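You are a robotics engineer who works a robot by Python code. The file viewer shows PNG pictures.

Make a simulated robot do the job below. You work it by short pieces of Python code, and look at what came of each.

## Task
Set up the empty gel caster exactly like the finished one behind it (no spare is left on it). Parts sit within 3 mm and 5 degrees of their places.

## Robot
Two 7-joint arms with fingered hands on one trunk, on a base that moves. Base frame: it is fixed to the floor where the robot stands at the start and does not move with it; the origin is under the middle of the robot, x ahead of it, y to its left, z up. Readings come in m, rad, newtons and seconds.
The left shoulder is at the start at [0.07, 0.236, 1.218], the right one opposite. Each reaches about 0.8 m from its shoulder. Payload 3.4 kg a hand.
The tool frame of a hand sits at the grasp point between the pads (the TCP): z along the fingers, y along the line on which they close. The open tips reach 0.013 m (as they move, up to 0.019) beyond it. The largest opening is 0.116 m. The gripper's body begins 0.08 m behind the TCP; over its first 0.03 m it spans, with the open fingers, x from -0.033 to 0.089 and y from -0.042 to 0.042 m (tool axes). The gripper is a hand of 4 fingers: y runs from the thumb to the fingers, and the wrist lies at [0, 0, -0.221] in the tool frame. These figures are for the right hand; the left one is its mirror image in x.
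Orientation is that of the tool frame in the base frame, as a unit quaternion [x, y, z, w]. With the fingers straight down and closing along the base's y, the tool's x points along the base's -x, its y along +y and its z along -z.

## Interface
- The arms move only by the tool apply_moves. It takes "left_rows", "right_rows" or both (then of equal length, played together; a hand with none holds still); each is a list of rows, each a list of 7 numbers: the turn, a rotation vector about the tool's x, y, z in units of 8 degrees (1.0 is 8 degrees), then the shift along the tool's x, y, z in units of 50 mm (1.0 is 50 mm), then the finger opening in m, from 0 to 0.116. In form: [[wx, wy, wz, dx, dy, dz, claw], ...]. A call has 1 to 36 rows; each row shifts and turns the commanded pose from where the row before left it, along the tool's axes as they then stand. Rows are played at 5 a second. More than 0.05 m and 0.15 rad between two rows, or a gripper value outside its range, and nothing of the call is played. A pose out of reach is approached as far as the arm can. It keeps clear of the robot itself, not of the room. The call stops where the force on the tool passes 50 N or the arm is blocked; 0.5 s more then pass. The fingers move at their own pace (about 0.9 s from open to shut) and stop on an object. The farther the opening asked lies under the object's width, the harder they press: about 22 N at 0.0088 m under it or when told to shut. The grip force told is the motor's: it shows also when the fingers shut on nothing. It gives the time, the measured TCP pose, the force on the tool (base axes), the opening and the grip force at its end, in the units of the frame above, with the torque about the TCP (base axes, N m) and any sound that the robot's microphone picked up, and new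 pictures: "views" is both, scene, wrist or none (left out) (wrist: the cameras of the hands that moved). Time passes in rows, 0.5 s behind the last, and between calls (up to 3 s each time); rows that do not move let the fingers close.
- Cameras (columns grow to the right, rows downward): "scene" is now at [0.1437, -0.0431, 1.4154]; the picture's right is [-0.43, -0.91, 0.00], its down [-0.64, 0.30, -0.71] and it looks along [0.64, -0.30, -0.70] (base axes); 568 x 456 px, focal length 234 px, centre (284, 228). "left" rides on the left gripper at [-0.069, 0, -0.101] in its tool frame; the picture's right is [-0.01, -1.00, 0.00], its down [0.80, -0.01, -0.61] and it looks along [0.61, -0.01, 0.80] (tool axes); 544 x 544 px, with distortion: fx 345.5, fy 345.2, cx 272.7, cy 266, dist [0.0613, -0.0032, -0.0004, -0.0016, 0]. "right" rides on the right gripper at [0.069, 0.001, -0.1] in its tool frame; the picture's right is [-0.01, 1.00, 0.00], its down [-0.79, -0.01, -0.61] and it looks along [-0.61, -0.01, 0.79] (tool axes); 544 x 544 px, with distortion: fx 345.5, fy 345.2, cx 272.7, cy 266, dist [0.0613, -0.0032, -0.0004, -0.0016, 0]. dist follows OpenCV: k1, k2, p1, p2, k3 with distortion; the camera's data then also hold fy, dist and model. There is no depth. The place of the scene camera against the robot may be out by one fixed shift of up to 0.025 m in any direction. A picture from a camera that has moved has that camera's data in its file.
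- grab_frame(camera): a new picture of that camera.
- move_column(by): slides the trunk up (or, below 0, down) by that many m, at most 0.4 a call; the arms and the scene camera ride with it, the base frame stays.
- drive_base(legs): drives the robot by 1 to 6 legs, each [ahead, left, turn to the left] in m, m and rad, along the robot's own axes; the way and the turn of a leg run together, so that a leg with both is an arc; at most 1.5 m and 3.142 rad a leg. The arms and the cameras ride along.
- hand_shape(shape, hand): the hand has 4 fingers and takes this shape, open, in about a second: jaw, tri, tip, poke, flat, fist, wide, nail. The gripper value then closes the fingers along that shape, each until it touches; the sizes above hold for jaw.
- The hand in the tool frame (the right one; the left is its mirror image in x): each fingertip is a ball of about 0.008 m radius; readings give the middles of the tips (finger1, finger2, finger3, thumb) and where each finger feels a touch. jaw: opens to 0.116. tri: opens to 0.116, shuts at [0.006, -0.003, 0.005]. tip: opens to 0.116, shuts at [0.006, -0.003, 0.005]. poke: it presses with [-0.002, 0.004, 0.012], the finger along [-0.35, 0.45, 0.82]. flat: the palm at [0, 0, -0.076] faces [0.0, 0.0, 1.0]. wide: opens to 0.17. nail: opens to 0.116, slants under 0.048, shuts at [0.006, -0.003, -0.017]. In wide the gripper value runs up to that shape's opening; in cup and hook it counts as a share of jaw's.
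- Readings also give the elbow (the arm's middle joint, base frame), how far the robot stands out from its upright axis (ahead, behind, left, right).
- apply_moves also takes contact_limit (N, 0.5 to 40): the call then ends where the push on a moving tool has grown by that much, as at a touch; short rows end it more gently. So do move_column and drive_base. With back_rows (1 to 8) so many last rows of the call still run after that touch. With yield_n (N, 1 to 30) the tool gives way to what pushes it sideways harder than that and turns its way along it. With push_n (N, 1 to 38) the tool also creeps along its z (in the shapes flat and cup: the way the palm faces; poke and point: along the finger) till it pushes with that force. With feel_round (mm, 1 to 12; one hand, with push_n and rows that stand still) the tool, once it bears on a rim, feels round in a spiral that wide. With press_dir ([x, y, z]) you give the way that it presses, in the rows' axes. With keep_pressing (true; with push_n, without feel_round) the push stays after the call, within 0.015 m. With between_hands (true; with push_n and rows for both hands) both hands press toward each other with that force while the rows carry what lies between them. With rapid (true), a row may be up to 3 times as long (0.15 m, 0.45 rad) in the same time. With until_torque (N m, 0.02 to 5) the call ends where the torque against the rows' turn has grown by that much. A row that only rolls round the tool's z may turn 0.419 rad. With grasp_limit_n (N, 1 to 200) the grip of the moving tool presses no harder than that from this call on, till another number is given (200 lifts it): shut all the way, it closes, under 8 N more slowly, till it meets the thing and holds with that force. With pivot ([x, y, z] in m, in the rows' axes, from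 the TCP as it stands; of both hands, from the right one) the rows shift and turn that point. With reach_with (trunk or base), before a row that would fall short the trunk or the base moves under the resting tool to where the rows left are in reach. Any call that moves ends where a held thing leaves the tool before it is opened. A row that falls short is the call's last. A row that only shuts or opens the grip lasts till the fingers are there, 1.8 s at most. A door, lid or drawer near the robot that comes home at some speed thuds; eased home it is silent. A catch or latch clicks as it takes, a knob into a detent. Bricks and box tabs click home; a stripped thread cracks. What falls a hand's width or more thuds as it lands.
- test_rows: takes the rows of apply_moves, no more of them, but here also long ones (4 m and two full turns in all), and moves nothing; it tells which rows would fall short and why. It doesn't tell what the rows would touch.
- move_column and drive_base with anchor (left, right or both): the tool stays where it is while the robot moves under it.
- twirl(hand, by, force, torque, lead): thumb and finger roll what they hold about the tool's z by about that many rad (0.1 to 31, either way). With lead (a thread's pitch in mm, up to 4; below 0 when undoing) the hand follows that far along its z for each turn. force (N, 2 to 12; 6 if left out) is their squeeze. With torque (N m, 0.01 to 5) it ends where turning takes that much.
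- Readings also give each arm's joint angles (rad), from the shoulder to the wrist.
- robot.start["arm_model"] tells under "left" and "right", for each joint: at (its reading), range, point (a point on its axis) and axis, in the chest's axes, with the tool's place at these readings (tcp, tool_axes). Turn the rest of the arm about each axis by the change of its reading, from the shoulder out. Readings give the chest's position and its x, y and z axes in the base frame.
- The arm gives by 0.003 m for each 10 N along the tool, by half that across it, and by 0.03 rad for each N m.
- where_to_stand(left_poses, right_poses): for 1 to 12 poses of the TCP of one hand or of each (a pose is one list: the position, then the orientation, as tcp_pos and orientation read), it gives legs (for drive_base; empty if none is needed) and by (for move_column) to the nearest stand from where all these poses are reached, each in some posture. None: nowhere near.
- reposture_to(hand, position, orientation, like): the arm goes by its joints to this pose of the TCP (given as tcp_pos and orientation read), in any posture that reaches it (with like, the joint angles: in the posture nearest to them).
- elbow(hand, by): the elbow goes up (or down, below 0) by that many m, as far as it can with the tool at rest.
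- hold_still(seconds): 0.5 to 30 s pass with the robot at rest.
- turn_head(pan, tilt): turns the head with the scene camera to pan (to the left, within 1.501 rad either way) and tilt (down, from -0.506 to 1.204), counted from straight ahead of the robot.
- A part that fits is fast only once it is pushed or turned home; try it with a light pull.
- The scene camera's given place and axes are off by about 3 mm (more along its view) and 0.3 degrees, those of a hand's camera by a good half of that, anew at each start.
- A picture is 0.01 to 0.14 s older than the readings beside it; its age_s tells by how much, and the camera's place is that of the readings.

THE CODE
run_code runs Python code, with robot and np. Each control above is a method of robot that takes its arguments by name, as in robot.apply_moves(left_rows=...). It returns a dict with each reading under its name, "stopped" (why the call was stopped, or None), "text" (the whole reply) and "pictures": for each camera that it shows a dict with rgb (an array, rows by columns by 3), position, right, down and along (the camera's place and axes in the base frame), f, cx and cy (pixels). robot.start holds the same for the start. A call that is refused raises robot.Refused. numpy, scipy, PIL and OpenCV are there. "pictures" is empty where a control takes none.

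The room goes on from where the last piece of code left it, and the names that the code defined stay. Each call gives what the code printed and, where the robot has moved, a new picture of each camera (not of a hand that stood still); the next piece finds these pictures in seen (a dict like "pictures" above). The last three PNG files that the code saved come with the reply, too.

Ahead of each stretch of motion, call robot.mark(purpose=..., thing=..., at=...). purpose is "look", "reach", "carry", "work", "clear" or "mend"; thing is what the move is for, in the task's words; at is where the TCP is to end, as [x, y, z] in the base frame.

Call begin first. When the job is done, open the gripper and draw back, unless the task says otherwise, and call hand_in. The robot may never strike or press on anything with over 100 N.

Request:
begin()

```text
The code runs in /workdir/runs/start0.
t: 0.0
left_tcp_pos: [0.4885, 0.0829, 1.0906]
left_orientation: [0.0, 1.0, 0.001, -0.001]
left_ft_force: [0.0, -0.3, -1.0]
left_ft_torque: [0.02, -0.02, 0.0]
left_finger_gap: 0.1158
left_finger_force: 0.0
left_shape: jaw
left_fingertips: [[-0.0187, 0.0657, 0.0045], [0.0187, 0.0655, 0.0054], [0.0192, -0.0658, 0.0046], [-0.0187, -0.0655, 0.0056]]
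left_joint angles: [1.794, 0.476, -1.573, 1.552, -1.375, 1.676, -0.485]
left_elbow: [0.319, 0.3337, 1.273]
right_tcp_pos: [0.3904, -0.2389, 1.0993]
right_orientation: [0.001, 1.0, 0.001, 0.0]
right_ft_force: [0.8, -0.2, 0.0]
right_ft_torque: [0.01, 0.01, 0.06]
right_finger_gap: 0.1158
right_finger_force: 0.0
right_shape: jaw
right_fingertips: [[0.0204, 0.0661, 0.0051], [-0.0188, 0.0656, 0.0053], [-0.0187, -0.0662, 0.0048], [0.0194, -0.0666, 0.0044]]
right_joint angles: [-0.384, 2.267, 0.569, 2.121, -0.977, 1.314, 2.377]
right_elbow: [0.1611, -0.4351, 1.3819]
trunk travel left (down, up): [-0.725, 0.215]
robot x, y, heading: [-0.0003, 0.0016, 0.006]
stands out: [0.584, 0.263, 0.397, 0.514]
chest position: [0.0029, -0.0015, 1.2187]
chest axes: [[1.0, 0.0, -0.0027], [0.0, 1.0, 0.0006], [0.0027, -0.0006, 1.0]]
head pan, tilt: [-0.44, 0.778]
at 0 s; pictures: scene, right, left
```

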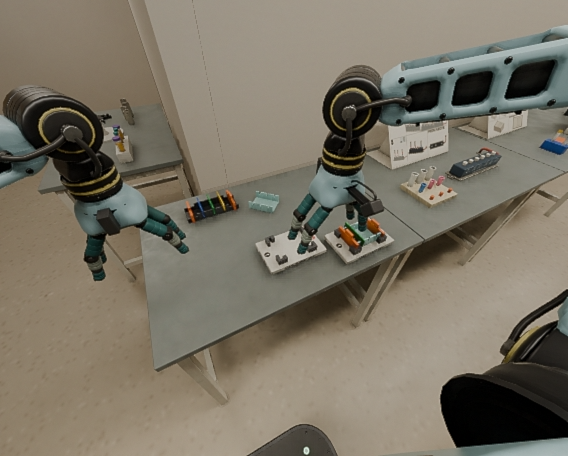

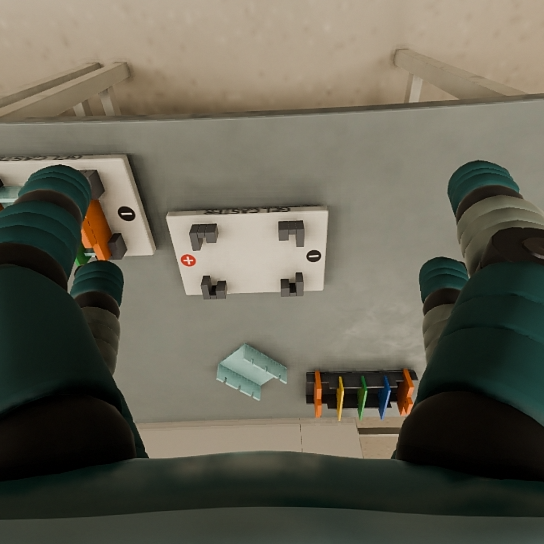

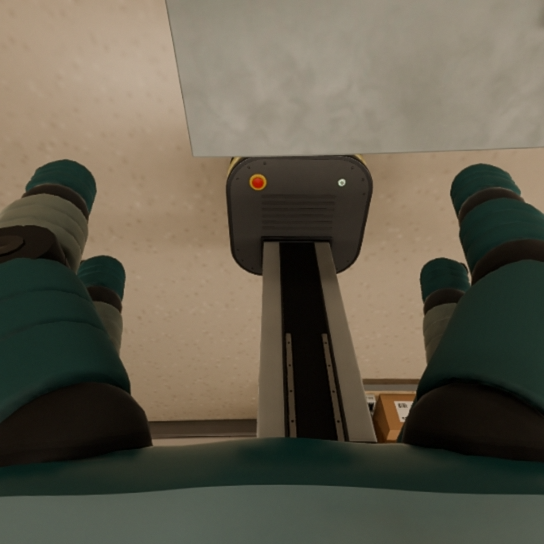

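```python
import numpy as np, cv2, json
from PIL import Image
print(robot.start.keys())
P=robot.start['pictures']
for k,v in P.items():
    print(k,{a:b for a,b in v.items() if a!='rgb'})
def crop(pic,box,s,name):
    im=Image.fromarray(pic['rgb']).crop(box)
    im=im.resize((im.width*s,im.height*s),Image.BICUBIC); im.save(name)
crop(P['scene'],(170,160,430,300),5,'a.png')
crop(P['right'],(0,130,440,440),3,'b.png')
print(robot.start['arm_model'])
```

```text
dict_keys(['stopped', 'text', 't', 'left_tcp_pos', 'left_orientation', 'left_ft_force', 'left_ft_torque', 'left_finger_gap', 'left_finger_force', 'left_shape', 'left_fingertips', 'left_joint angles', 'left_elbow', 'right_tcp_pos', 'right_orientation', 'right_ft_force', 'right_ft_torque', 'right_finger_gap', 'right_finger_force', 'right_shape', 'right_fingertips', 'right_joint angles', 'right_elbow', 'trunk travel left (down, up)', 'robot x, y, heading', 'stands out', 'chest position', 'chest axes', 'head pan, tilt', 'pictures', 'arm_model'])
scene {'position': array([ 0.1437, -0.0431,  1.4154]), 'right': array([-4.251e-01, -9.051e-01,  6.000e-04]), 'down': array([-0.6378,  0.2991, -0.7098]), 'along': array([ 0.6423, -0.3021, -0.7044]), 'f': 233.8, 'cx': 284.0, 'cy': 228.0, 'age_s': 0.103}
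right {'position': array([ 0.3203, -0.2379,  1.1995]), 'right': array([0.0114, 0.9999, 0.001 ]), 'down': array([ 0.7934, -0.0096,  0.6087]), 'along': array([ 0.6087, -0.0061, -0.7935]), 'f': 345.5, 'cx': 272.7, 'cy': 266.0, 'fy': 345.2, 'dist': array([ 0.0613, -0.0032, -0.0004, -0.0016,  0.    ]), 'model': 'radial', 'age_s': 0.108}
left {'position': array([0.5562, 0.0828, 1.1895]), 'right': array([ 9.2e-03, -1.0e+00, -7.0e-04]), 'down': array([-0.7935, -0.0077,  0.6086]), 'along': array([-0.6086, -0.005 , -0.7935]), 'f': 345.5, 'cx': 272.7, 'cy': 266.0, 'fy': 345.2, 'dist': array([ 0.0613, -0.0032, -0.0004, -0.0016,  0.    ]), 'model': 'radial', 'age_s': 0.1}
{'left': {'at': [1.79455, 0.47578, -1.57167, 1.55142, -1.37462, 1.67464, -0.48485], 'range': [[-1.15192, 2.96706], [-0.40143, 2.56563], [-2.56563, 2.56563], [0.03491, 2.51327], [-2.86234, 2.86234], [-2.00713, 2.00713], [-3.00197, 3.00197]], 'point': [[0.0667, 0.1699, 0.0002], [0.0667, 0.2368, 0.0001], [0.1378, 0.2744, 0.0165], [0.3165, 0.3367, 0.0576], [0.386, 0.2648, 0.0735], [0.4816, 0.0832, 0.0955], [0.4819, 0.0832, 0.0405]], 'axis': [[0.0, -1.0, 0.0006], [-0.2245, 0.0006, 0.9745], [-0.8663, -0.4581, -0.1993], [0.2241, 0.0002, -0.9746], [-0.4632, 0.8798, -0.1063], [0.8847, 0.4662, 0.0035], [-0.0044, 0.0007, 1.0]], 'slides': [False, False, False, False, False, False, False], 'tcp': [0.4826, 0.0831, -0.1259], 'tool_axes': [[-1.0, -0.0001, -0.0044], [-0.0001, 1.0, -0.0007], [0.0044, -0.0007, -1.0]]}, 'right': {'at': [-0.38327, 2.26666, 0.56985, 2.12145, -0.97756, 1.31353, 2.37661], 'range': [[-1.15192, 2.96706], [-0.40143, 2.56563], [-2.56563, 2.56563], [0.03491, 2.51327], [-2.86234, 2.86234], [-2.00713, 2.00713], [-3.00197, 3.00197]], 'point': [[0.0667, -0.1684, 0.0004], [0.0667, -0.2353, 0.0004], [0.0863, -0.2983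, 0.0493], [0.1587, -0.4352, 0.1654], [0.2439, -0.3812, 0.1566], [0.3827, -0.2375, 0.1049], [0.383, -0.2376, 0.0499]], 'axis': [[0.0, -1.0, 0.0006], [-0.9284, 0.0002, 0.3715], [0.2381, -0.7672, 0.5956], [-0.2607, 0.5402, 0.8001], [0.6727, 0.6961, -0.2508], [-0.7199, 0.6941, -0.0045], [0.0059, -0.0003, -1.0]], 'slides': [False, False, False, False, False, False, False], 'tcp': [0.384, -0.2376, -0.1166], 'tool_axes': [[-1.0, 0.0021, -0.0059], [0.0022, 1.0, -0.0003], [0.0059, -0.0003, -1.0]]}}
at 0 s; pictures: a.png, b.png
```

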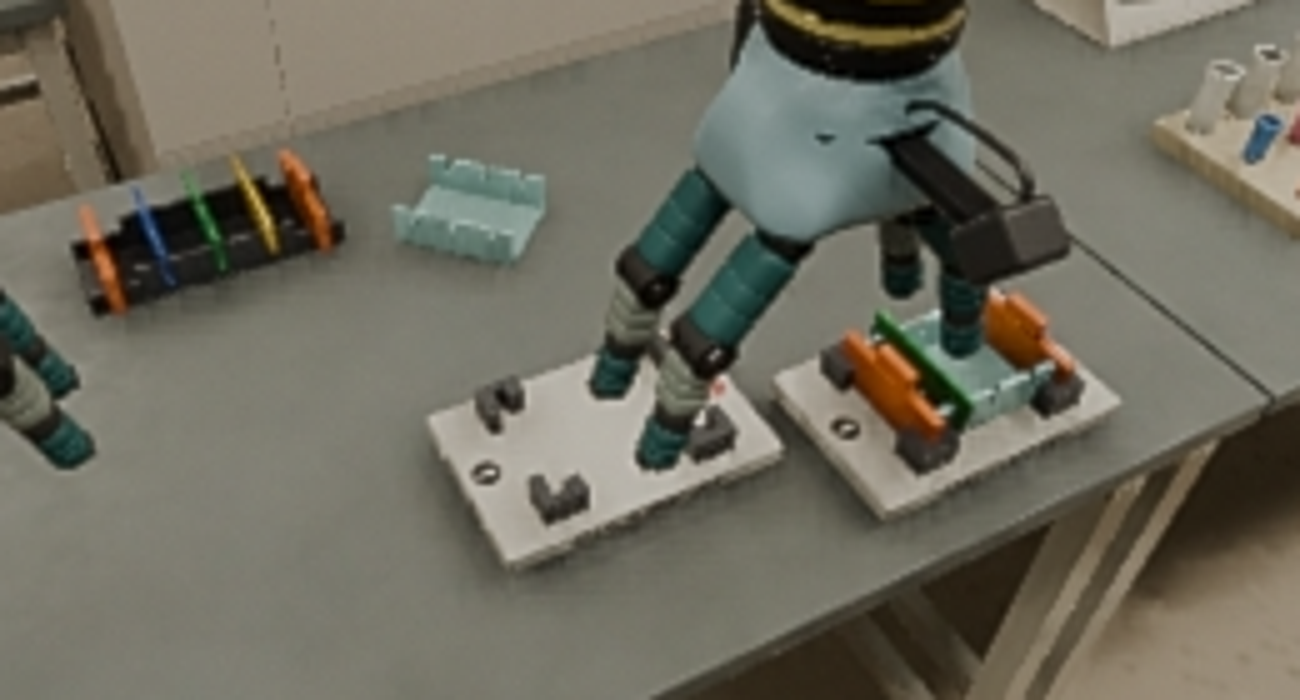

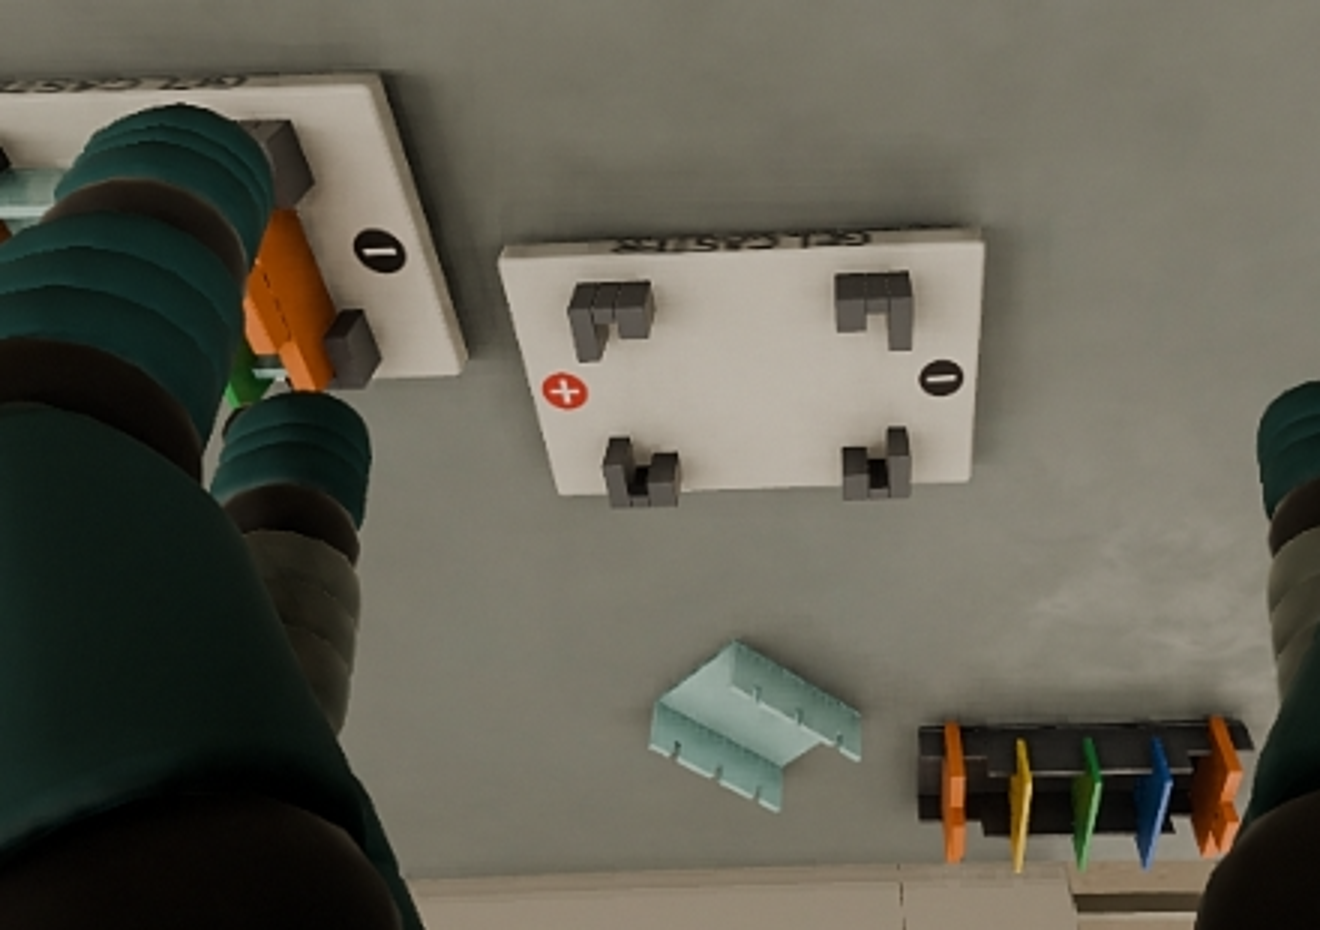

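```python
from scipy.spatial.transform import Rotation as Rot
from scipy.optimize import least_squares
def Kd(p):
    K=np.array([[p['f'],0,p['cx']],[0,p.get('fy',p['f']),p['cy']],[0,0,1.]])
    return K,np.array(p.get('dist',np.zeros(5)),float)
def Rc(p):
    R=np.array([p['right'],p['down'],p['along']],float).T
    u,s,vt=np.linalg.svd(R); return u@vt
def ray(p,uv):
    K,d=Kd(p)
    x=cv2.undistortPoints(np.array([[uv]],float),K,d)[0,0]
    v=Rc(p)@np.array([x[0],x[1],1.]); return np.array(p['position'],float),v/np.linalg.norm(v)
def onz(p,uv,z):
    o,v=ray(p,uv); return o+v*(z-o[2])/v[2]
def proj(p,X):
    X=np.atleast_2d(np.array(X,float)); K,d=Kd(p)
    Xc=(X-p['position'])@Rc(p)
    return cv2.projectPoints(Xc,np.zeros(3),np.zeros(3),K,d)[0][:,0]
def tri(obs):
    A=np.zeros((3,3));b=np.zeros(3);rs=[]
    for p,uv in obs:
        o,v=ray(p,uv);M=np.eye(3)-np.outer(v,v);A+=M;b+=M@o;rs.append((o,M))
    X=np.linalg.solve(A,b); return X,[round(float(np.linalg.norm(M@(X-o))),4) for o,M in rs]
np.set_printoptions(precision=4,suppress=True,linewidth=160)
S0=P['scene'];R0=P['right']
s=lambda x,y:(170+x/5-.4,160+y/5-.4)
r=lambda x,y:(x/3-.33,130+y/3-.33)
for n,a,b in [('minus',(486,472),(941,377)),('minus ref',(846,428),(380,250)),('corner near left',(510,562),(985,238)),('corner far left',(428,420),(970,482)),('corner near right',(783,445),(500,257)),('ref nl',(886,510),(374,84)),('ref fl',(773,375),(462,375)),('tray',(514,262),(737,641))]:
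    print(n,tri([(S0,s(*a)),(R0,r(*b))]))
crop(S0,(320,200,410,275),12,'a.png')
crop(R0,(200,330,440,440),6,'b.png')
crop(S0,(175,175,295,235),10,'c.png')
```

```text
minus (array([ 0.5762, -0.1892,  0.849 ]), [0.0026, 0.0026])
minus ref (array([ 0.4914, -0.3878,  0.8855]), [0.0004, 0.0004])
corner near left (array([ 0.5096, -0.1767,  0.85  ]), [0.0014, 0.0014])
corner far left (array([ 0.6366, -0.1723,  0.8451]), [0.0013, 0.0013])
corner near right (array([ 0.4984, -0.3499,  0.88  ]), [0.0008, 0.0008])
ref nl (array([ 0.4393, -0.3809,  0.8714]), [0.0016, 0.0016])
ref fl (array([ 0.5464, -0.3726,  0.884 ]), [0.0013, 0.0013])
tray (array([ 0.7684, -0.2884,  0.8299]), [0.0046, 0.0046])
at 0 s; pictures: a.png, b.png, c.png
```

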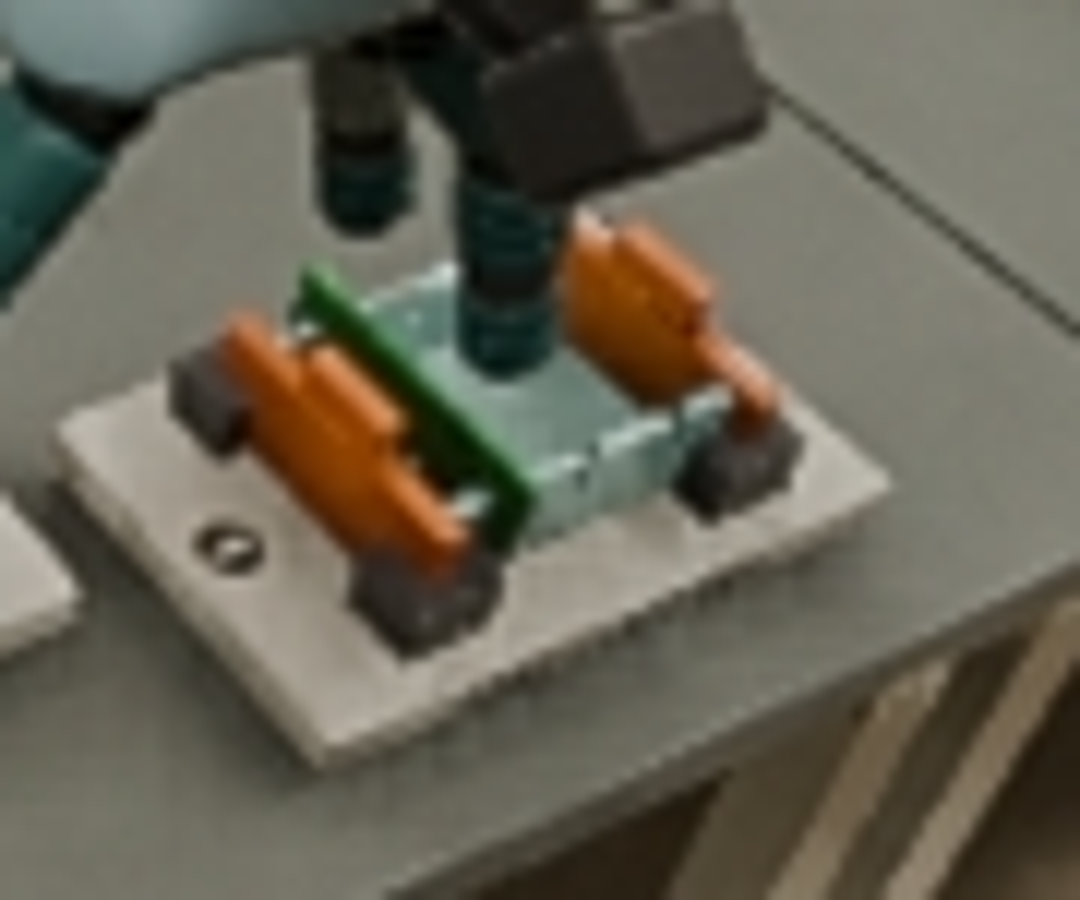

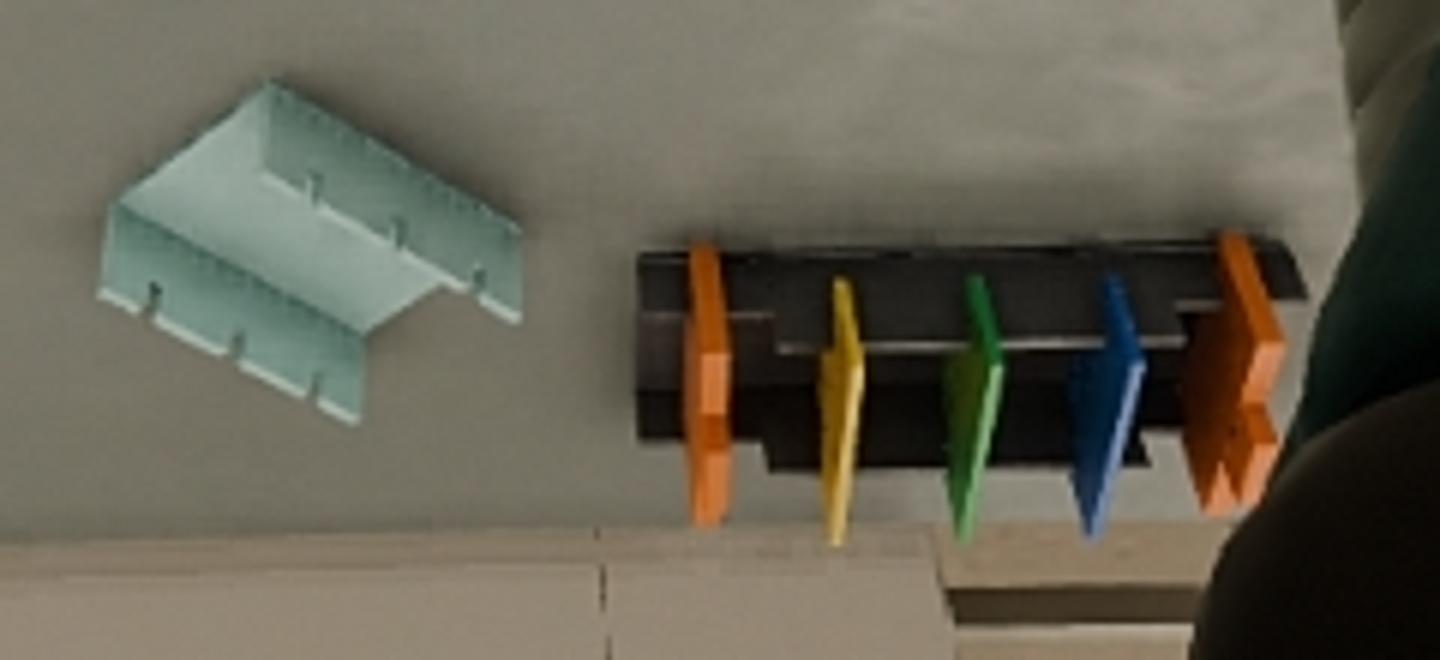

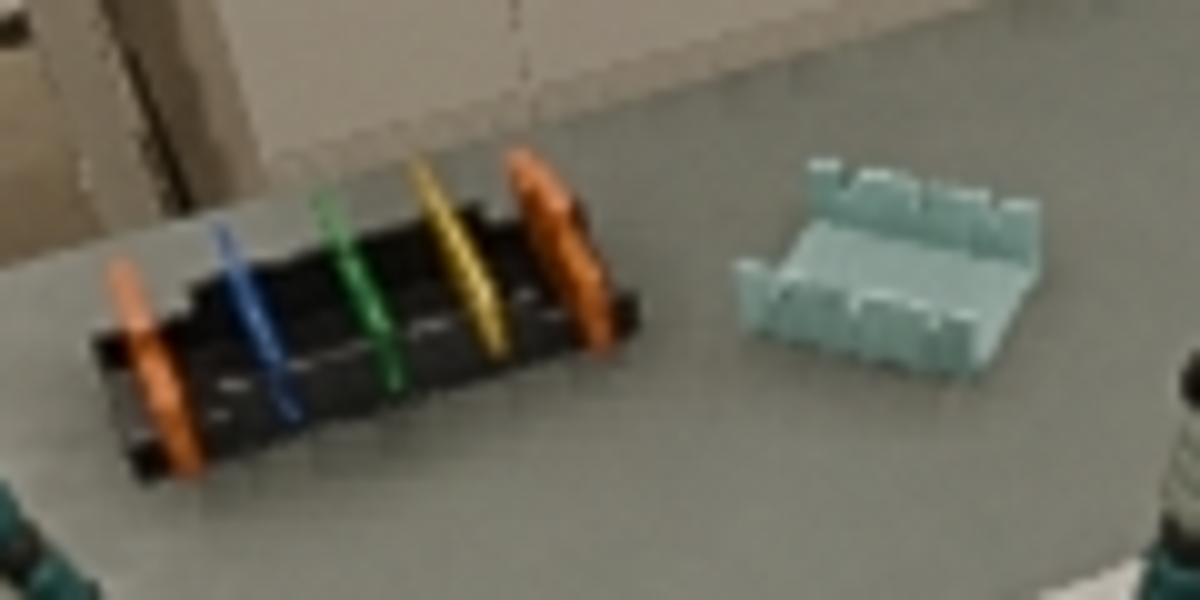

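```python
from PIL import ImageDraw
st=robot.start
def pose(d,h):
    return np.array(d[h+'_tcp_pos'],float),Rot.from_quat(d[h+'_orientation']).as_matrix()
def overlay(pic,box,s,name,pts=(),lines=(),grid=0):
    im=Image.fromarray(pic['rgb']).crop(box)
    im=im.resize((im.width*s,im.height*s),Image.BICUBIC); d=ImageDraw.Draw(im)
    f=lambda uv:((uv[0]+.5-box[0])*s,(uv[1]+.5-box[1])*s)
    if grid:
        for u in range((box[0]//grid+1)*grid,box[2],grid):
            x=f((u,0))[0]; d.line([x,0,x,8],fill='yellow'); d.text((x+2,8),str(u),fill='yellow')
        for v in range((box[1]//grid+1)*grid,box[3],grid):
            y=f((0,v))[1]; d.line([0,y,8,y],fill='yellow'); d.text((10,y-5),str(v),fill='yellow')
    for X in pts:
        x,y=f(proj(pic,X)[0]); d.ellipse([x-3,y-3,x+3,y+3],outline='red')
    for L in lines:
        a,b=proj(pic,L[0])[0],proj(pic,L[1])[0]; d.line([*f(a),*f(b)],fill=L[2] if len(L)>2 else 'red')
    im.save(name); return im
tips=[]
for h in('left','right'):
    p,R=pose(st,h)
    for t in st[h+'_fingertips']: tips.append(p+R@np.array(t))
print(np.array(tips)); print(proj(S0,tips))
overlay(S0,(60,190,200,290),8,'a.png',tips,grid=10)
overlay(S0,(270,190,390,270),9,'b.png',tips,grid=10)
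overlay(S0,(100,260,568,456),3,'c.png',grid=20)
```

```text
[[ 0.5072  0.1486  1.0862]
 [ 0.4698  0.1484  1.0854]
 [ 0.4693  0.0171  1.0859]
 [ 0.5072  0.0174  1.0848]
 [ 0.3701 -0.1727  1.0943]
 [ 0.4093 -0.1733  1.0941]
 [ 0.409  -0.3051  1.0944]
 [ 0.3709 -0.3055  1.0948]]
[[ 95.6493 261.958 ]
 [ 93.971  278.867 ]
 [177.2767 252.4425]
 [174.6833 238.9109]
 [295.8985 253.444 ]
 [286.553  238.5431]
 [345.0534 218.3262]
 [356.9394 230.1965]]
at 0 s; pictures: a.png, b.png, c.png
```

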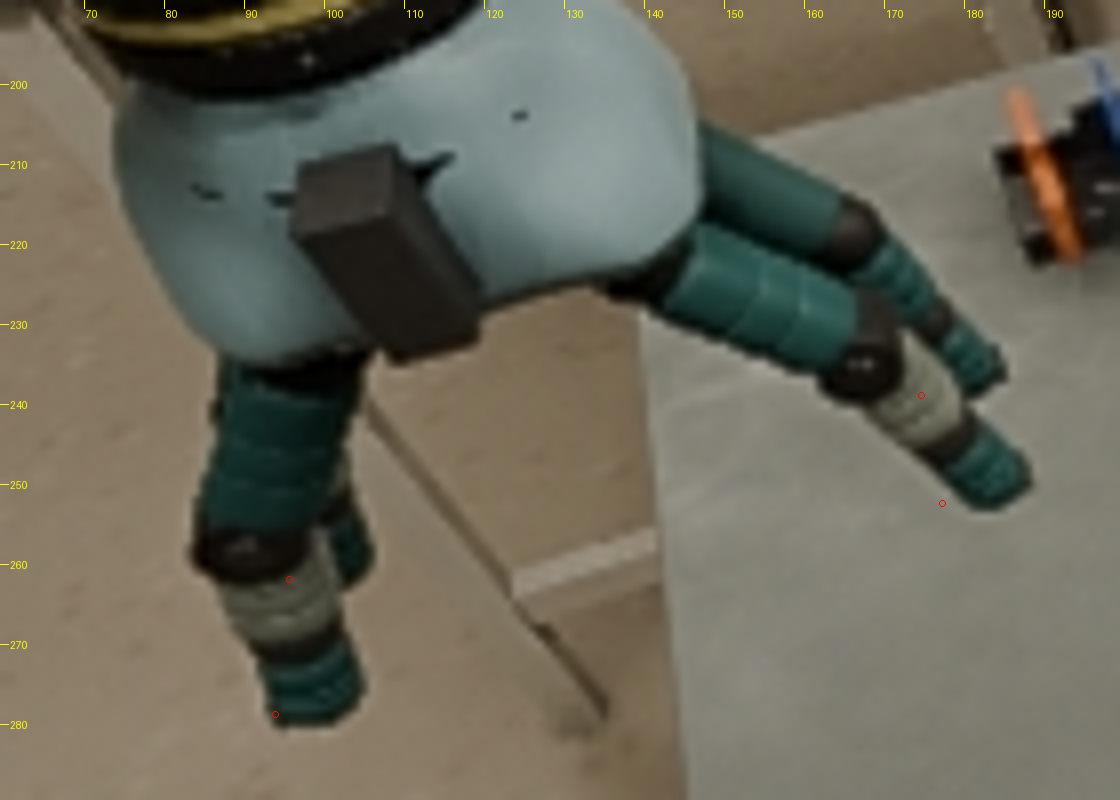

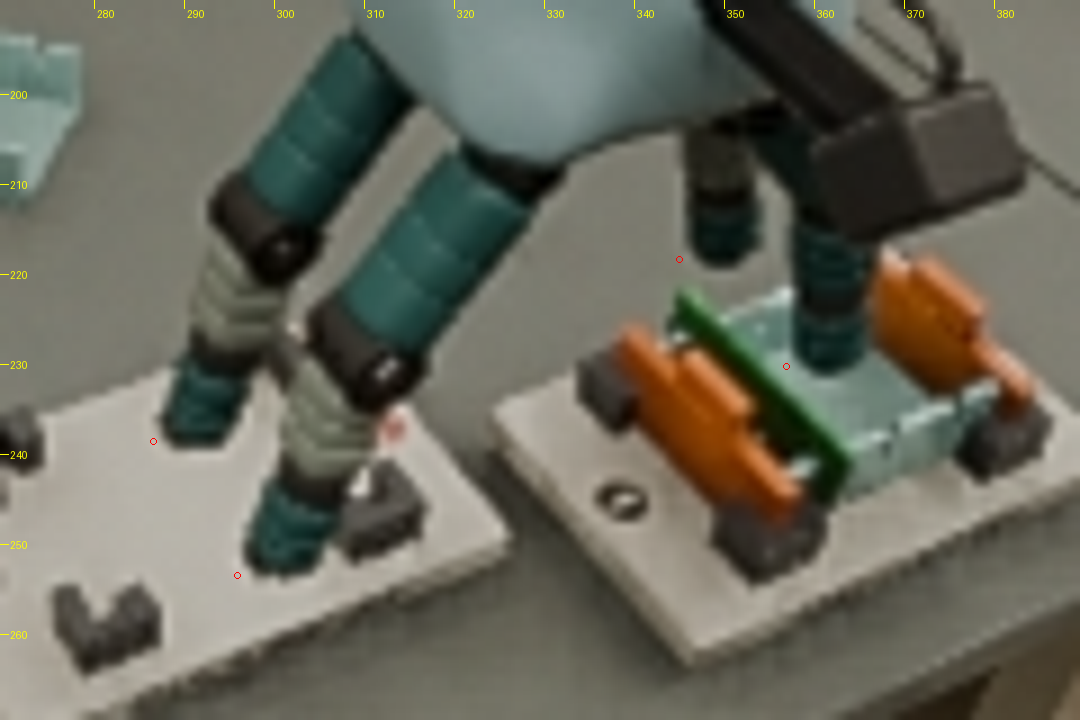

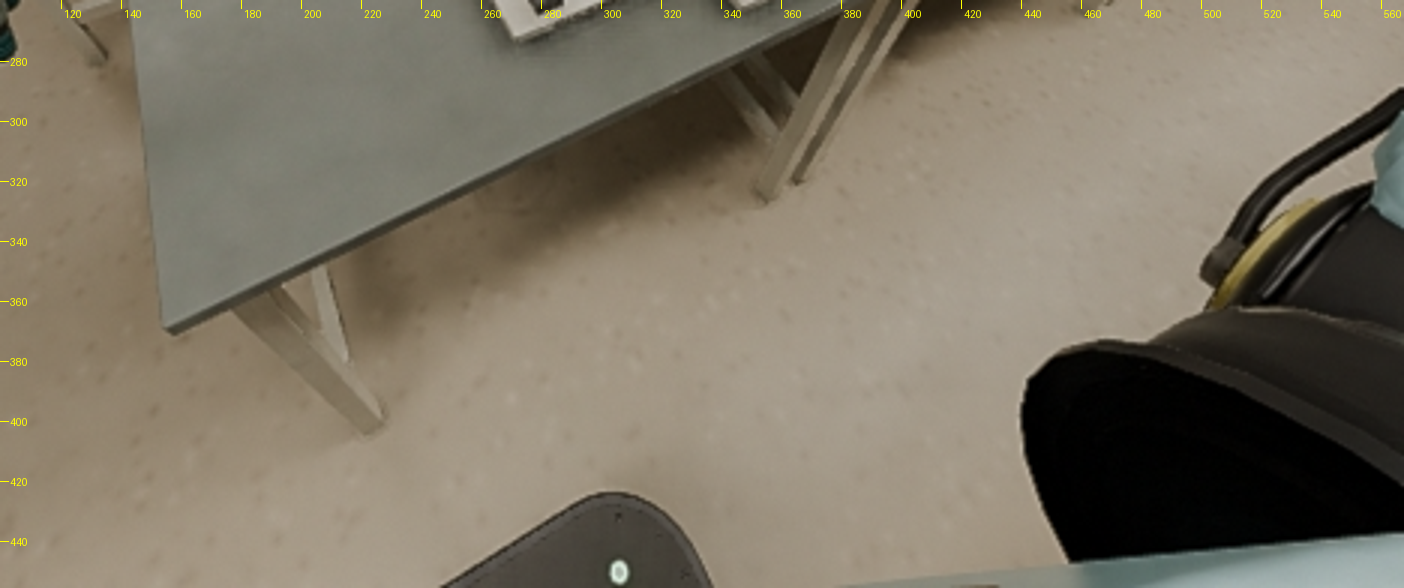

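```python
obs=[(102,258.5),(99,275.5),(183.5,248.5),(181,235),(301,249.5),(291.3,235.2),(349.8,215.2),(361.8,226.8)]
def shifted(p,d):
    q=dict(p); q['position']=np.array(p['position'])+d; return q
res=least_squares(lambda d:(proj(shifted(S0,d),tips)-np.array(obs)).ravel(),np.zeros(3))
print(res.x,np.abs(res.fun).max()); dS=res.x
S0c=shifted(S0,dS)
for n,a,b in [('minus',(486,472),(941,377)),('minus ref',(846,428),(380,250)),('corner near left',(510,562),(985,238)),('corner far left',(428,420),(970,482)),('corner near right',(783,445),(500,257)),('ref nl',(886,510),(374,84)),('ref fl',(773,375),(462,375)),('tray',(514,262),(737,641))]:
    print(n,tri([(S0c,s(*a)),(R0,r(*b))]))
L0=P['left']
print('table corner',tri([(S0c,(154,368.5)),(L0,(192,155.5))]))
print('led',tri([(S0c,(306,450)),(L0,(342,183))]))
print('feet',onz(S0c,(222,404),0),onz(S0c,(356,326),0))
for z in(0.2,0.25,0.3): print('base front',onz(S0c,(303,424),z),onz(S0c,(270,436),z),onz(L0,(228,190),z),onz(L0,(372,190),z))
```

```text
[-0.0004  0.0109 -0.0041] 1.221582140552698
minus (array([ 0.5972, -0.1852,  0.8184]), [0.0017, 0.0017])
minus ref (array([ 0.5304, -0.4191,  0.8178]), [0.0018, 0.0018])
corner near left (array([ 0.5253, -0.1717,  0.821 ]), [0.0015, 0.0015])
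corner far left (array([ 0.6595, -0.1672,  0.8167]), [0.0004, 0.0004])
corner near right (array([ 0.5313, -0.3693,  0.8236]), [0.0023, 0.0023])
ref nl (array([ 0.4583, -0.3978,  0.8266]), [0.002, 0.002])
ref fl (array([ 0.5959, -0.4023,  0.8144]), [0.0013, 0.0013])
tray (array([ 0.8047, -0.2919,  0.7956]), [0.0016, 0.0016])
table corner (array([0.4127, 0.1744, 0.796 ]), [0.0005, 0.0005])
led (array([ 0.1406, -0.1191,  0.2536]), [0.0002, 0.0002])
feet [0.4564 0.1536 0.    ] [ 0.4871 -0.6739  0.    ]
base front [ 0.2114 -0.1486  0.2   ] [ 0.2343 -0.0157  0.2   ] [0.0908 0.2166 0.2   ] [ 0.0944 -0.2257  0.2   ]
base front [ 0.2086 -0.1438  0.25  ] [ 0.2305 -0.0164  0.25  ] [0.1143 0.2099 0.25  ] [ 0.1177 -0.2101  0.25  ]
base front [ 0.2058 -0.139   0.3   ] [ 0.2267 -0.0171  0.3   ] [0.1379 0.2031 0.3   ] [ 0.141  -0.1945  0.3   ]
at 0 s; pictures: none, as the robot has not moved
```

```python
r6=lambda x,y:(200+x/6-.42,330+y/6-.42)
s10=lambda x,y:(175+x/10-.45,175+y/10-.45)
for n,a,b in [('tray bottom near-right',(978,374),(272,82)),('tray top far right',(1040,205),(98,292)),('tray top far left',(812,162),(358,424)),('tray top near left',(737,266),(520,322)),
              ('green far top',(320,195),(963,540)),('yellow far top',(416,160),(837,543)),('blue far top',(218,225),(1092,538)),('dam R far top',(517,152),(708,524)),('dam L far top',(118,262),(1218,512)),('green near bottom',(400,393),(975,278))]:
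    print(n,tri([(S0c,s10(*a)),(R0,r6(*b))]))
for n,uv in [('green near top',(995,365)),('yellow near top',(857,368)),('blue',(1137,362))]:
    print(n,onz(R0,r6(*uv),0.85))
qd=[0,1,0,0]
def wts(l=None,r=None):
    kw={}
    if l: kw['left_poses']=[list(p)+qd for p in l]
    if r: kw['right_poses']=[list(p)+qd for p in r]
    o=robot.where_to_stand(**kw); print(o['text'])
rack=[(0.84,0.02,0.85),(0.84,0.02,0.93),(0.84,-0.15,0.85)]
cast=[(0.595,-0.22,0.85),(0.595,-0.33,0.93)]
tray=[(0.83,-0.27,0.81),(0.83,-0.27,0.9)]
wts(r=rack+cast+tray); wts(l=rack+cast+tray); wts(l=rack+cast,r=tray+cast)
```

```text
tray bottom near-right (array([ 0.8082, -0.2931,  0.7926]), [0.0017, 0.0017])
tray top far right (array([ 0.8661, -0.3469,  0.8221]), [0.0004, 0.0004])
tray top far left (array([ 0.9297, -0.2699,  0.8267]), [0.0002, 0.0002])
tray top near left (array([ 0.8787, -0.2188,  0.8247]), [0.0003, 0.0003])
green far top (array([ 0.9716, -0.0754,  0.8424]), [0.0, 0.0])
yellow far top (array([ 0.9773, -0.1157,  0.8419]), [0.0014, 0.0014])
blue far top (array([ 0.9693, -0.0345,  0.8424]), [0.0003, 0.0003])
dam R far top (array([ 0.9761, -0.1566,  0.8352]), [0.0006, 0.0006])
dam L far top (array([0.9664, 0.0061, 0.837 ]), [0.0015, 0.0015])
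green near bottom (array([ 0.874 , -0.0787,  0.8129]), [0.0004, 0.0004])
green near top [ 0.863  -0.0825  0.85  ]
yellow near top [ 0.8646 -0.122   0.85  ]
blue [ 0.8613 -0.0422  0.85  ]
legs: [[0.225, -0.075, 0.0], [0.0, 0.0, 1.047]]
by: 0.1
legs: [[0.375, -0.3, 0.0]]
by: 0.0
legs: [[0.3, -0.15, 0.0]]
by: -0.1
at 0 s; pictures: scene
```

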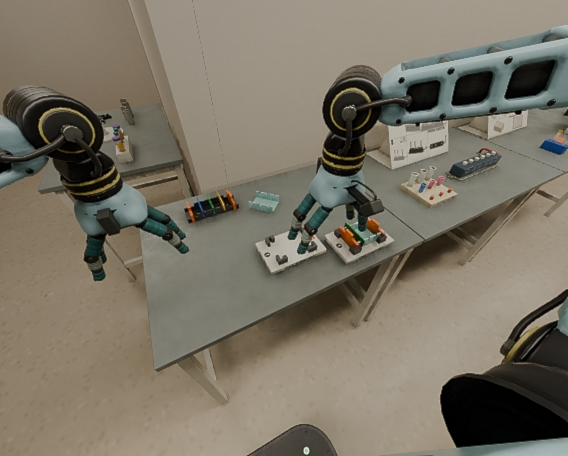

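```python
print('column foot',onz(L0,(262,243),0.254),onz(L0,(331,243),0.254))
print('column top seen',[ (lambda o,v:o+v*(x-o[0])/v[0])(*ray(L0,(300,437))) for x in(-0.1,-0.05,0,0.1)])
Rd=Rot.from_quat([0,1,0,0])
def Ryaw(deg): return (Rot.from_euler('z',deg,degrees=True)*Rd).as_matrix()
def q(deg): return list(Rot.from_matrix(Ryaw(deg)).as_quat())
lp=[[0.92,0.006,0.835]+q(0),[0.92,-0.157,0.835]+q(0),[0.92,-0.157,0.92]+q(0),[0.595,-0.22,0.86]+q(0),[0.595,-0.33,0.86]+q(0),[0.595,-0.33,0.95]+q(0)]
rp=[[0.87,-0.28,0.815]+q(46),[0.87,-0.28,0.9]+q(46),[0.595,-0.275,0.83]+q(90),[0.595,-0.275,0.95]+q(90)]
print(robot.where_to_stand(left_poses=lp,right_poses=rp)['text'])
print(robot.where_to_stand(left_poses=lp)['text'])
print(robot.where_to_stand(right_poses=rp)['text'])
AM=st['arm_model']
def fk(h,qq):
    m=AM[h]; T=np.eye(4); pts=[]
    for i in range(7):
        a=np.array(m['axis'][i]);a/=np.linalg.norm(a);p=np.array(m['point'][i])
        pts.append(T[:3,:3]@p+T[:3,3])
        Ri=Rot.from_rotvec(a*(qq[i]-m['at'][i])).as_matrix()
        Ti=np.eye(4);Ti[:3,:3]=Ri;Ti[:3,3]=p-Ri@p; T=T@Ti
    return T[:3,:3]@np.array(m['tcp'])+T[:3,3],T[:3,:3]@np.array(m['tool_axes']).T,pts
def ik(h,p,R,q0,chest):
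    rg=np.array(AM[h]['range']); q0=np.clip(q0,rg[:,0]+1e-3,rg[:,1]-1e-3)
    def f(qq):
        pp,RR,_=fk(h,qq)
        return np.r_[(pp+chest-p)*100,Rot.from_matrix(RR@R.T).as_rotvec()*20,(qq-q0)*0.03]
    r_=least_squares(f,q0,bounds=(rg[:,0],rg[:,1]))
    return r_.x,np.linalg.norm(r_.fun[:3])/100,np.linalg.norm(r_.fun[3:6])/20
for chest in [np.array([0.363,-0.25,1.2187]),np.array([0.363,-0.25,1.15])]:
    print(chest)
    for h,ps in(('left',lp),('right',rp)):
        qq=np.array(AM[h]['at'])
        for p in ps:
            qq,e1,e2=ik(h,np.array(p[:3]),Rot.from_quat(p[3:]).as_matrix(),qq,chest)
            print(h,p[:3],qq.round(2),round(e1,4),round(e2,3),(fk(h,qq)[2][3]+chest).round(2))
```

```text
column foot [-0.0675  0.1125  0.254 ] [-0.0654 -0.1113  0.254 ]
column top seen [array([-0.1   ,  0.0254,  0.8624]), array([-0.05  ,  0.0298,  0.8873]), array([0.    , 0.0341, 0.9122]), array([0.1   , 0.0429, 0.9621])]
legs: [[0.375, -0.225, 0.0]]
by: -0.1
legs: [[0.375, -0.225, 0.0], [0.0, 0.0, -0.262]]
by: 0.0
legs: [[0.375, -0.225, 0.0]]
by: -0.1
[ 0.363  -0.25    1.2187]
left [0.92, 0.006, 0.835] [ 1.37  0.63 -1.78  1.14 -1.59  1.21 -1.04] 0.0 0.0 [0.66 0.13 1.17]
left [0.92, -0.157, 0.835] [ 1.35  0.24 -1.78  0.98 -1.61  1.24 -0.8 ] 0.0 0.0 [0.69 0.02 1.16]
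left [0.92, -0.157, 0.92] [ 1.5   0.31 -1.73  1.14 -1.55  1.39 -0.74] 0.0 0.0 [0.7  0.04 1.2 ]
left [0.595, -0.22, 0.86] [ 1.26  0.41 -1.86  2.26 -2.06  1.45  0.36] 0.0 0.0 [0.68 0.07 1.13]
left [0.595, -0.33, 0.86] [ 1.2   0.   -1.78  1.9  -1.99  1.5   0.38] 0.0 0.0 [ 0.68 -0.04  1.11]
left [0.595, -0.33, 0.95] [ 1.32 -0.   -1.59  2.   -1.81  1.66  0.42] 0.0 0.0 [ 0.69 -0.04  1.15]
right [0.87, -0.28, 0.815] [-1.15  2.57  0.68  1.93 -1.49  0.52  1.96] 0.1207 0.34 [ 0.66 -0.62  1.3 ]
right [0.87, -0.28, 0.9] [-1.15  2.57  0.86  1.88 -1.39  0.74  1.91] 0.0779 0.297 [ 0.66 -0.62  1.3 ]
right [0.595, -0.275, 0.83] [-1.15  2.57  0.66  2.49 -1.96  0.63  1.9 ] 0.0821 0.258 [ 0.66 -0.62  1.3 ]
right [0.595, -0.275, 0.95] [-1.15  2.57  1.09  2.51 -1.56  0.99  1.85] 0.0337 0.156 [ 0.66 -0.61  1.31]
[ 0.363 -0.25   1.15 ]
left [0.92, 0.006, 0.835] [ 1.49  0.7  -1.75  1.27 -1.56  1.34 -1.  ] 0.0 0.0 [0.66 0.14 1.13]
left [0.92, -0.157, 0.835] [ 1.48  0.3  -1.74  1.12 -1.57  1.36 -0.75] 0.0 0.0 [0.7  0.04 1.12]
left [0.92, -0.157, 0.92] [ 1.61  0.34 -1.67  1.18 -1.5   1.51 -0.73] 0.0 0.0 [0.7  0.05 1.16]
left [0.595, -0.22, 0.86] [ 1.45  0.4  -1.76  2.36 -1.81  1.48  0.41] 0.0 0.0 [0.69 0.07 1.11]
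left [0.595, -0.33, 0.86] [ 1.41 -0.01 -1.71  1.99 -1.77  1.51  0.44] 0.0 0.0 [ 0.7  -0.04  1.1 ]
left [0.595, -0.33, 0.95] [ 1.53 -0.02 -1.49  2.01 -1.57  1.66  0.46] 0.0 0.0 [ 0.7  -0.05  1.14]
right [0.87, -0.28, 0.815] [-1.15  2.57  0.82  1.89 -1.4   0.69  1.92] 0.0848 0.306 [ 0.66 -0.62  1.23]
right [0.87, -0.28, 0.9] [-1.15  2.57  1.02  1.83 -1.32  0.94  1.88] 0.056 0.256 [ 0.66 -0.61  1.24]
right [0.595, -0.275, 0.83] [-1.15  2.57  0.89  2.51 -1.74  0.83  1.87] 0.0497 0.201 [ 0.66 -0.62  1.23]
right [0.595, -0.275, 0.95] [-1.15  2.57  1.36  2.49 -1.34  1.21  1.85] 0.0209 0.109 [ 0.66 -0.61  1.25]
at 0 s; pictures: scene
```

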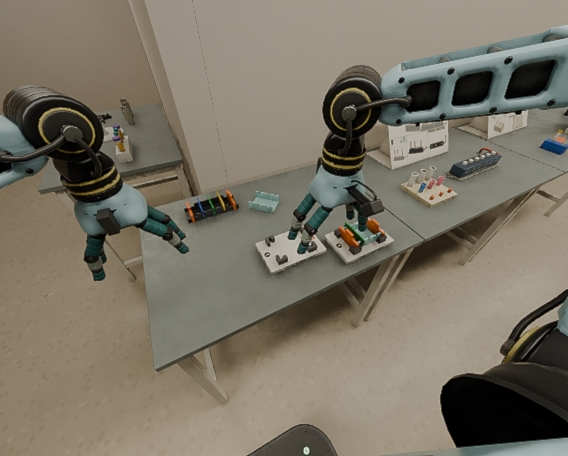

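```python
U=np.deg2rad(8)
def row_between(p0,R0_,p1,R1_,claw):
    w=Rot.from_matrix(R0_.T@R1_).as_rotvec()/U; d=R0_.T@(np.array(p1)-p0)/0.05
    return [*map(float,w),*map(float,d),float(claw)]
seq=[((0.87,-0.28,0.93),46),((0.87,-0.28,0.812),46),((0.87,-0.28,0.9),46),((0.595,-0.275,0.92),90),((0.595,-0.275,0.835),90),((0.595,-0.275,0.95),90),
     ((0.92,-0.157,0.93),0),((0.92,-0.157,0.835),0),((0.92,-0.157,0.92),0),((0.595,-0.33,0.93),0),((0.595,-0.33,0.86),0),((0.595,-0.33,0.95),0),
     ((0.92,0.006,0.93),0),((0.92,0.006,0.835),0),((0.92,0.006,0.92),0),((0.595,-0.22,0.93),0),((0.595,-0.22,0.86),0),((0.595,-0.22,1.0),0)]
for b in [(0.34,-0.26),(0.36,-0.26),(0.38,-0.26),(0.36,-0.3),(0.36,-0.22)]:
    p,R=pose(st,'left'); rows=[]
    for t,y in seq[:18]:
        p1=np.array(t)-np.array([b[0],b[1],0]);R1=Ryaw(y)
        rows.append(row_between(p,R,p1,R1,0.1));p,R=p1,R1
    print(b,robot.test_rows(left_rows=rows)['text'])
```

```text
(0.34, -0.26) every row is in reach
left fingertips at the last pose, as now bent (base frame): [[0.273, 0.105, 0.994], [0.235, 0.105, 0.994], [0.235, -0.027, 0.994], [0.273, -0.027, 0.995]]
(0.36, -0.26) every row is in reach
left fingertips at the last pose, as now bent (base frame): [[0.253, 0.105, 0.994], [0.215, 0.105, 0.994], [0.215, -0.027, 0.994], [0.253, -0.027, 0.994]]
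(0.38, -0.26) every row is in reach
left fingertips at the last pose, as now bent (base frame): [[0.233, 0.105, 0.994], [0.195, 0.105, 0.994], [0.195, -0.027, 0.994], [0.233, -0.027, 0.994]]
(0.36, -0.3) left hand would fall short: row 18 (row 18: joint 4 at its end (1 is at the shoulder); short by 0.048 m and 0.0 rad; the last pose is in reach with the trunk moved by -0.1 m; with reach_with the robot looks for a place from which the rows are in reach)
left fingertips at the last pose, as now bent (base frame): [[0.253, 0.145, 0.994], [0.215, 0.145, 0.994], [0.215, 0.013, 0.994], [0.253, 0.013, 0.994]]
(0.36, -0.22) every row is in reach
left fingertips at the last pose, as now bent (base frame): [[0.253, 0.065, 0.994], [0.215, 0.065, 0.994], [0.215, -0.067, 0.994], [0.253, -0.067, 0.995]]
at 0 s; pictures: scene
```

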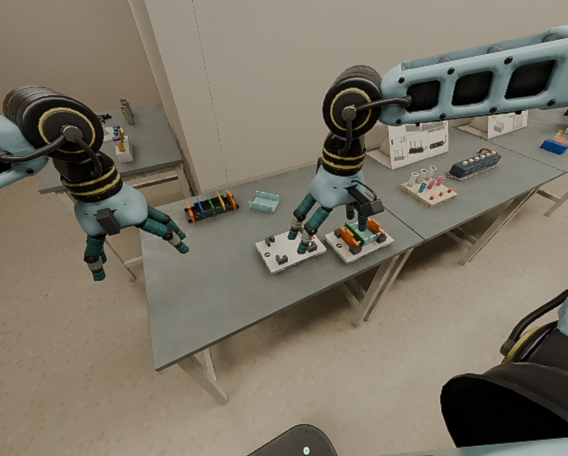

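```python
robot.mark(purpose="reach",thing="gel tray",at=[0.62,-0.08,1.09])
o=robot.drive_base(legs=[[0.13,-0.165,0.0]])
print(o['text'])
V={'S0':S0,'R0':R0,'L0':L0}
def grab(c,name):
    g=robot.grab_frame(camera=c); V[name]=g['pictures'][c]; V[name]['read']={k:v for k,v in g.items() if k not in('pictures','text')}; return V[name]
R1=grab('right','R1'); L1=grab('left','L1'); S1=grab('scene','S1')
print(R1['position'],L1['position'],S1['position'],R1['read'].keys())
overlay(R1,(60,20,320,220),5,'a.png',grid=10)
overlay(R1,(280,80,500,280),5,'b.png',grid=10)
```

```text
t: 2.5
left_tcp_pos: [0.6177, -0.0782, 1.0898]
left_orientation: [0.0, 1.0, 0.001, -0.001]
left_ft_force: [0.8, 0.3, -0.3]
left_ft_torque: [0.01, -0.04, 0.02]
left_finger_gap: 0.1158
left_finger_force: 0.1
left_shape: jaw
left_fingertips: [[-0.0187, 0.0657, 0.0045], [0.0187, 0.0655, 0.0054], [0.0192, -0.0658, 0.0046], [-0.0187, -0.0655, 0.0056]]
left_joint angles: [1.794, 0.475, -1.573, 1.55, -1.374, 1.676, -0.487]
left_elbow: [0.4536, 0.1759, 1.2743]
right_tcp_pos: [0.5204, -0.3998, 1.1006]
right_orientation: [0.001, 1.0, 0.001, 0.0]
right_ft_force: [-0.3, -0.1, 0.7]
right_ft_torque: [-0.01, -0.03, 0.01]
right_finger_gap: 0.1158
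right_finger_force: 0.2
right_shape: jaw
right_fingertips: [[0.0204, 0.0661, 0.0051], [-0.0188, 0.0656, 0.0053], [-0.0187, -0.0662, 0.0048], [0.0194, -0.0666, 0.0044]]
right_joint angles: [-0.386, 2.267, 0.571, 2.121, -0.976, 1.312, 2.375]
right_elbow: [0.2954, -0.5967, 1.3829]
trunk travel left (down, up): [-0.725, 0.215]
robot x, y, heading: [0.1297, -0.1626, 0.002]
stands out: [0.584, 0.263, 0.398, 0.513]
chest position: [0.1347, -0.161, 1.2183]
chest axes: [[1.0, 0.0001, -0.0024], [-0.0001, 1.0, 0.0003], [0.0024, -0.0003, 1.0]]
head pan, tilt: [-0.44, 0.778]
[ 0.4515 -0.3994  1.1991] [ 0.6873 -0.0787  1.1904] [ 0.2742 -0.2036  1.4154] dict_keys(['stopped', 'taken'])
at 2 s; pictures: scene, right, left, a.png, b.png
```

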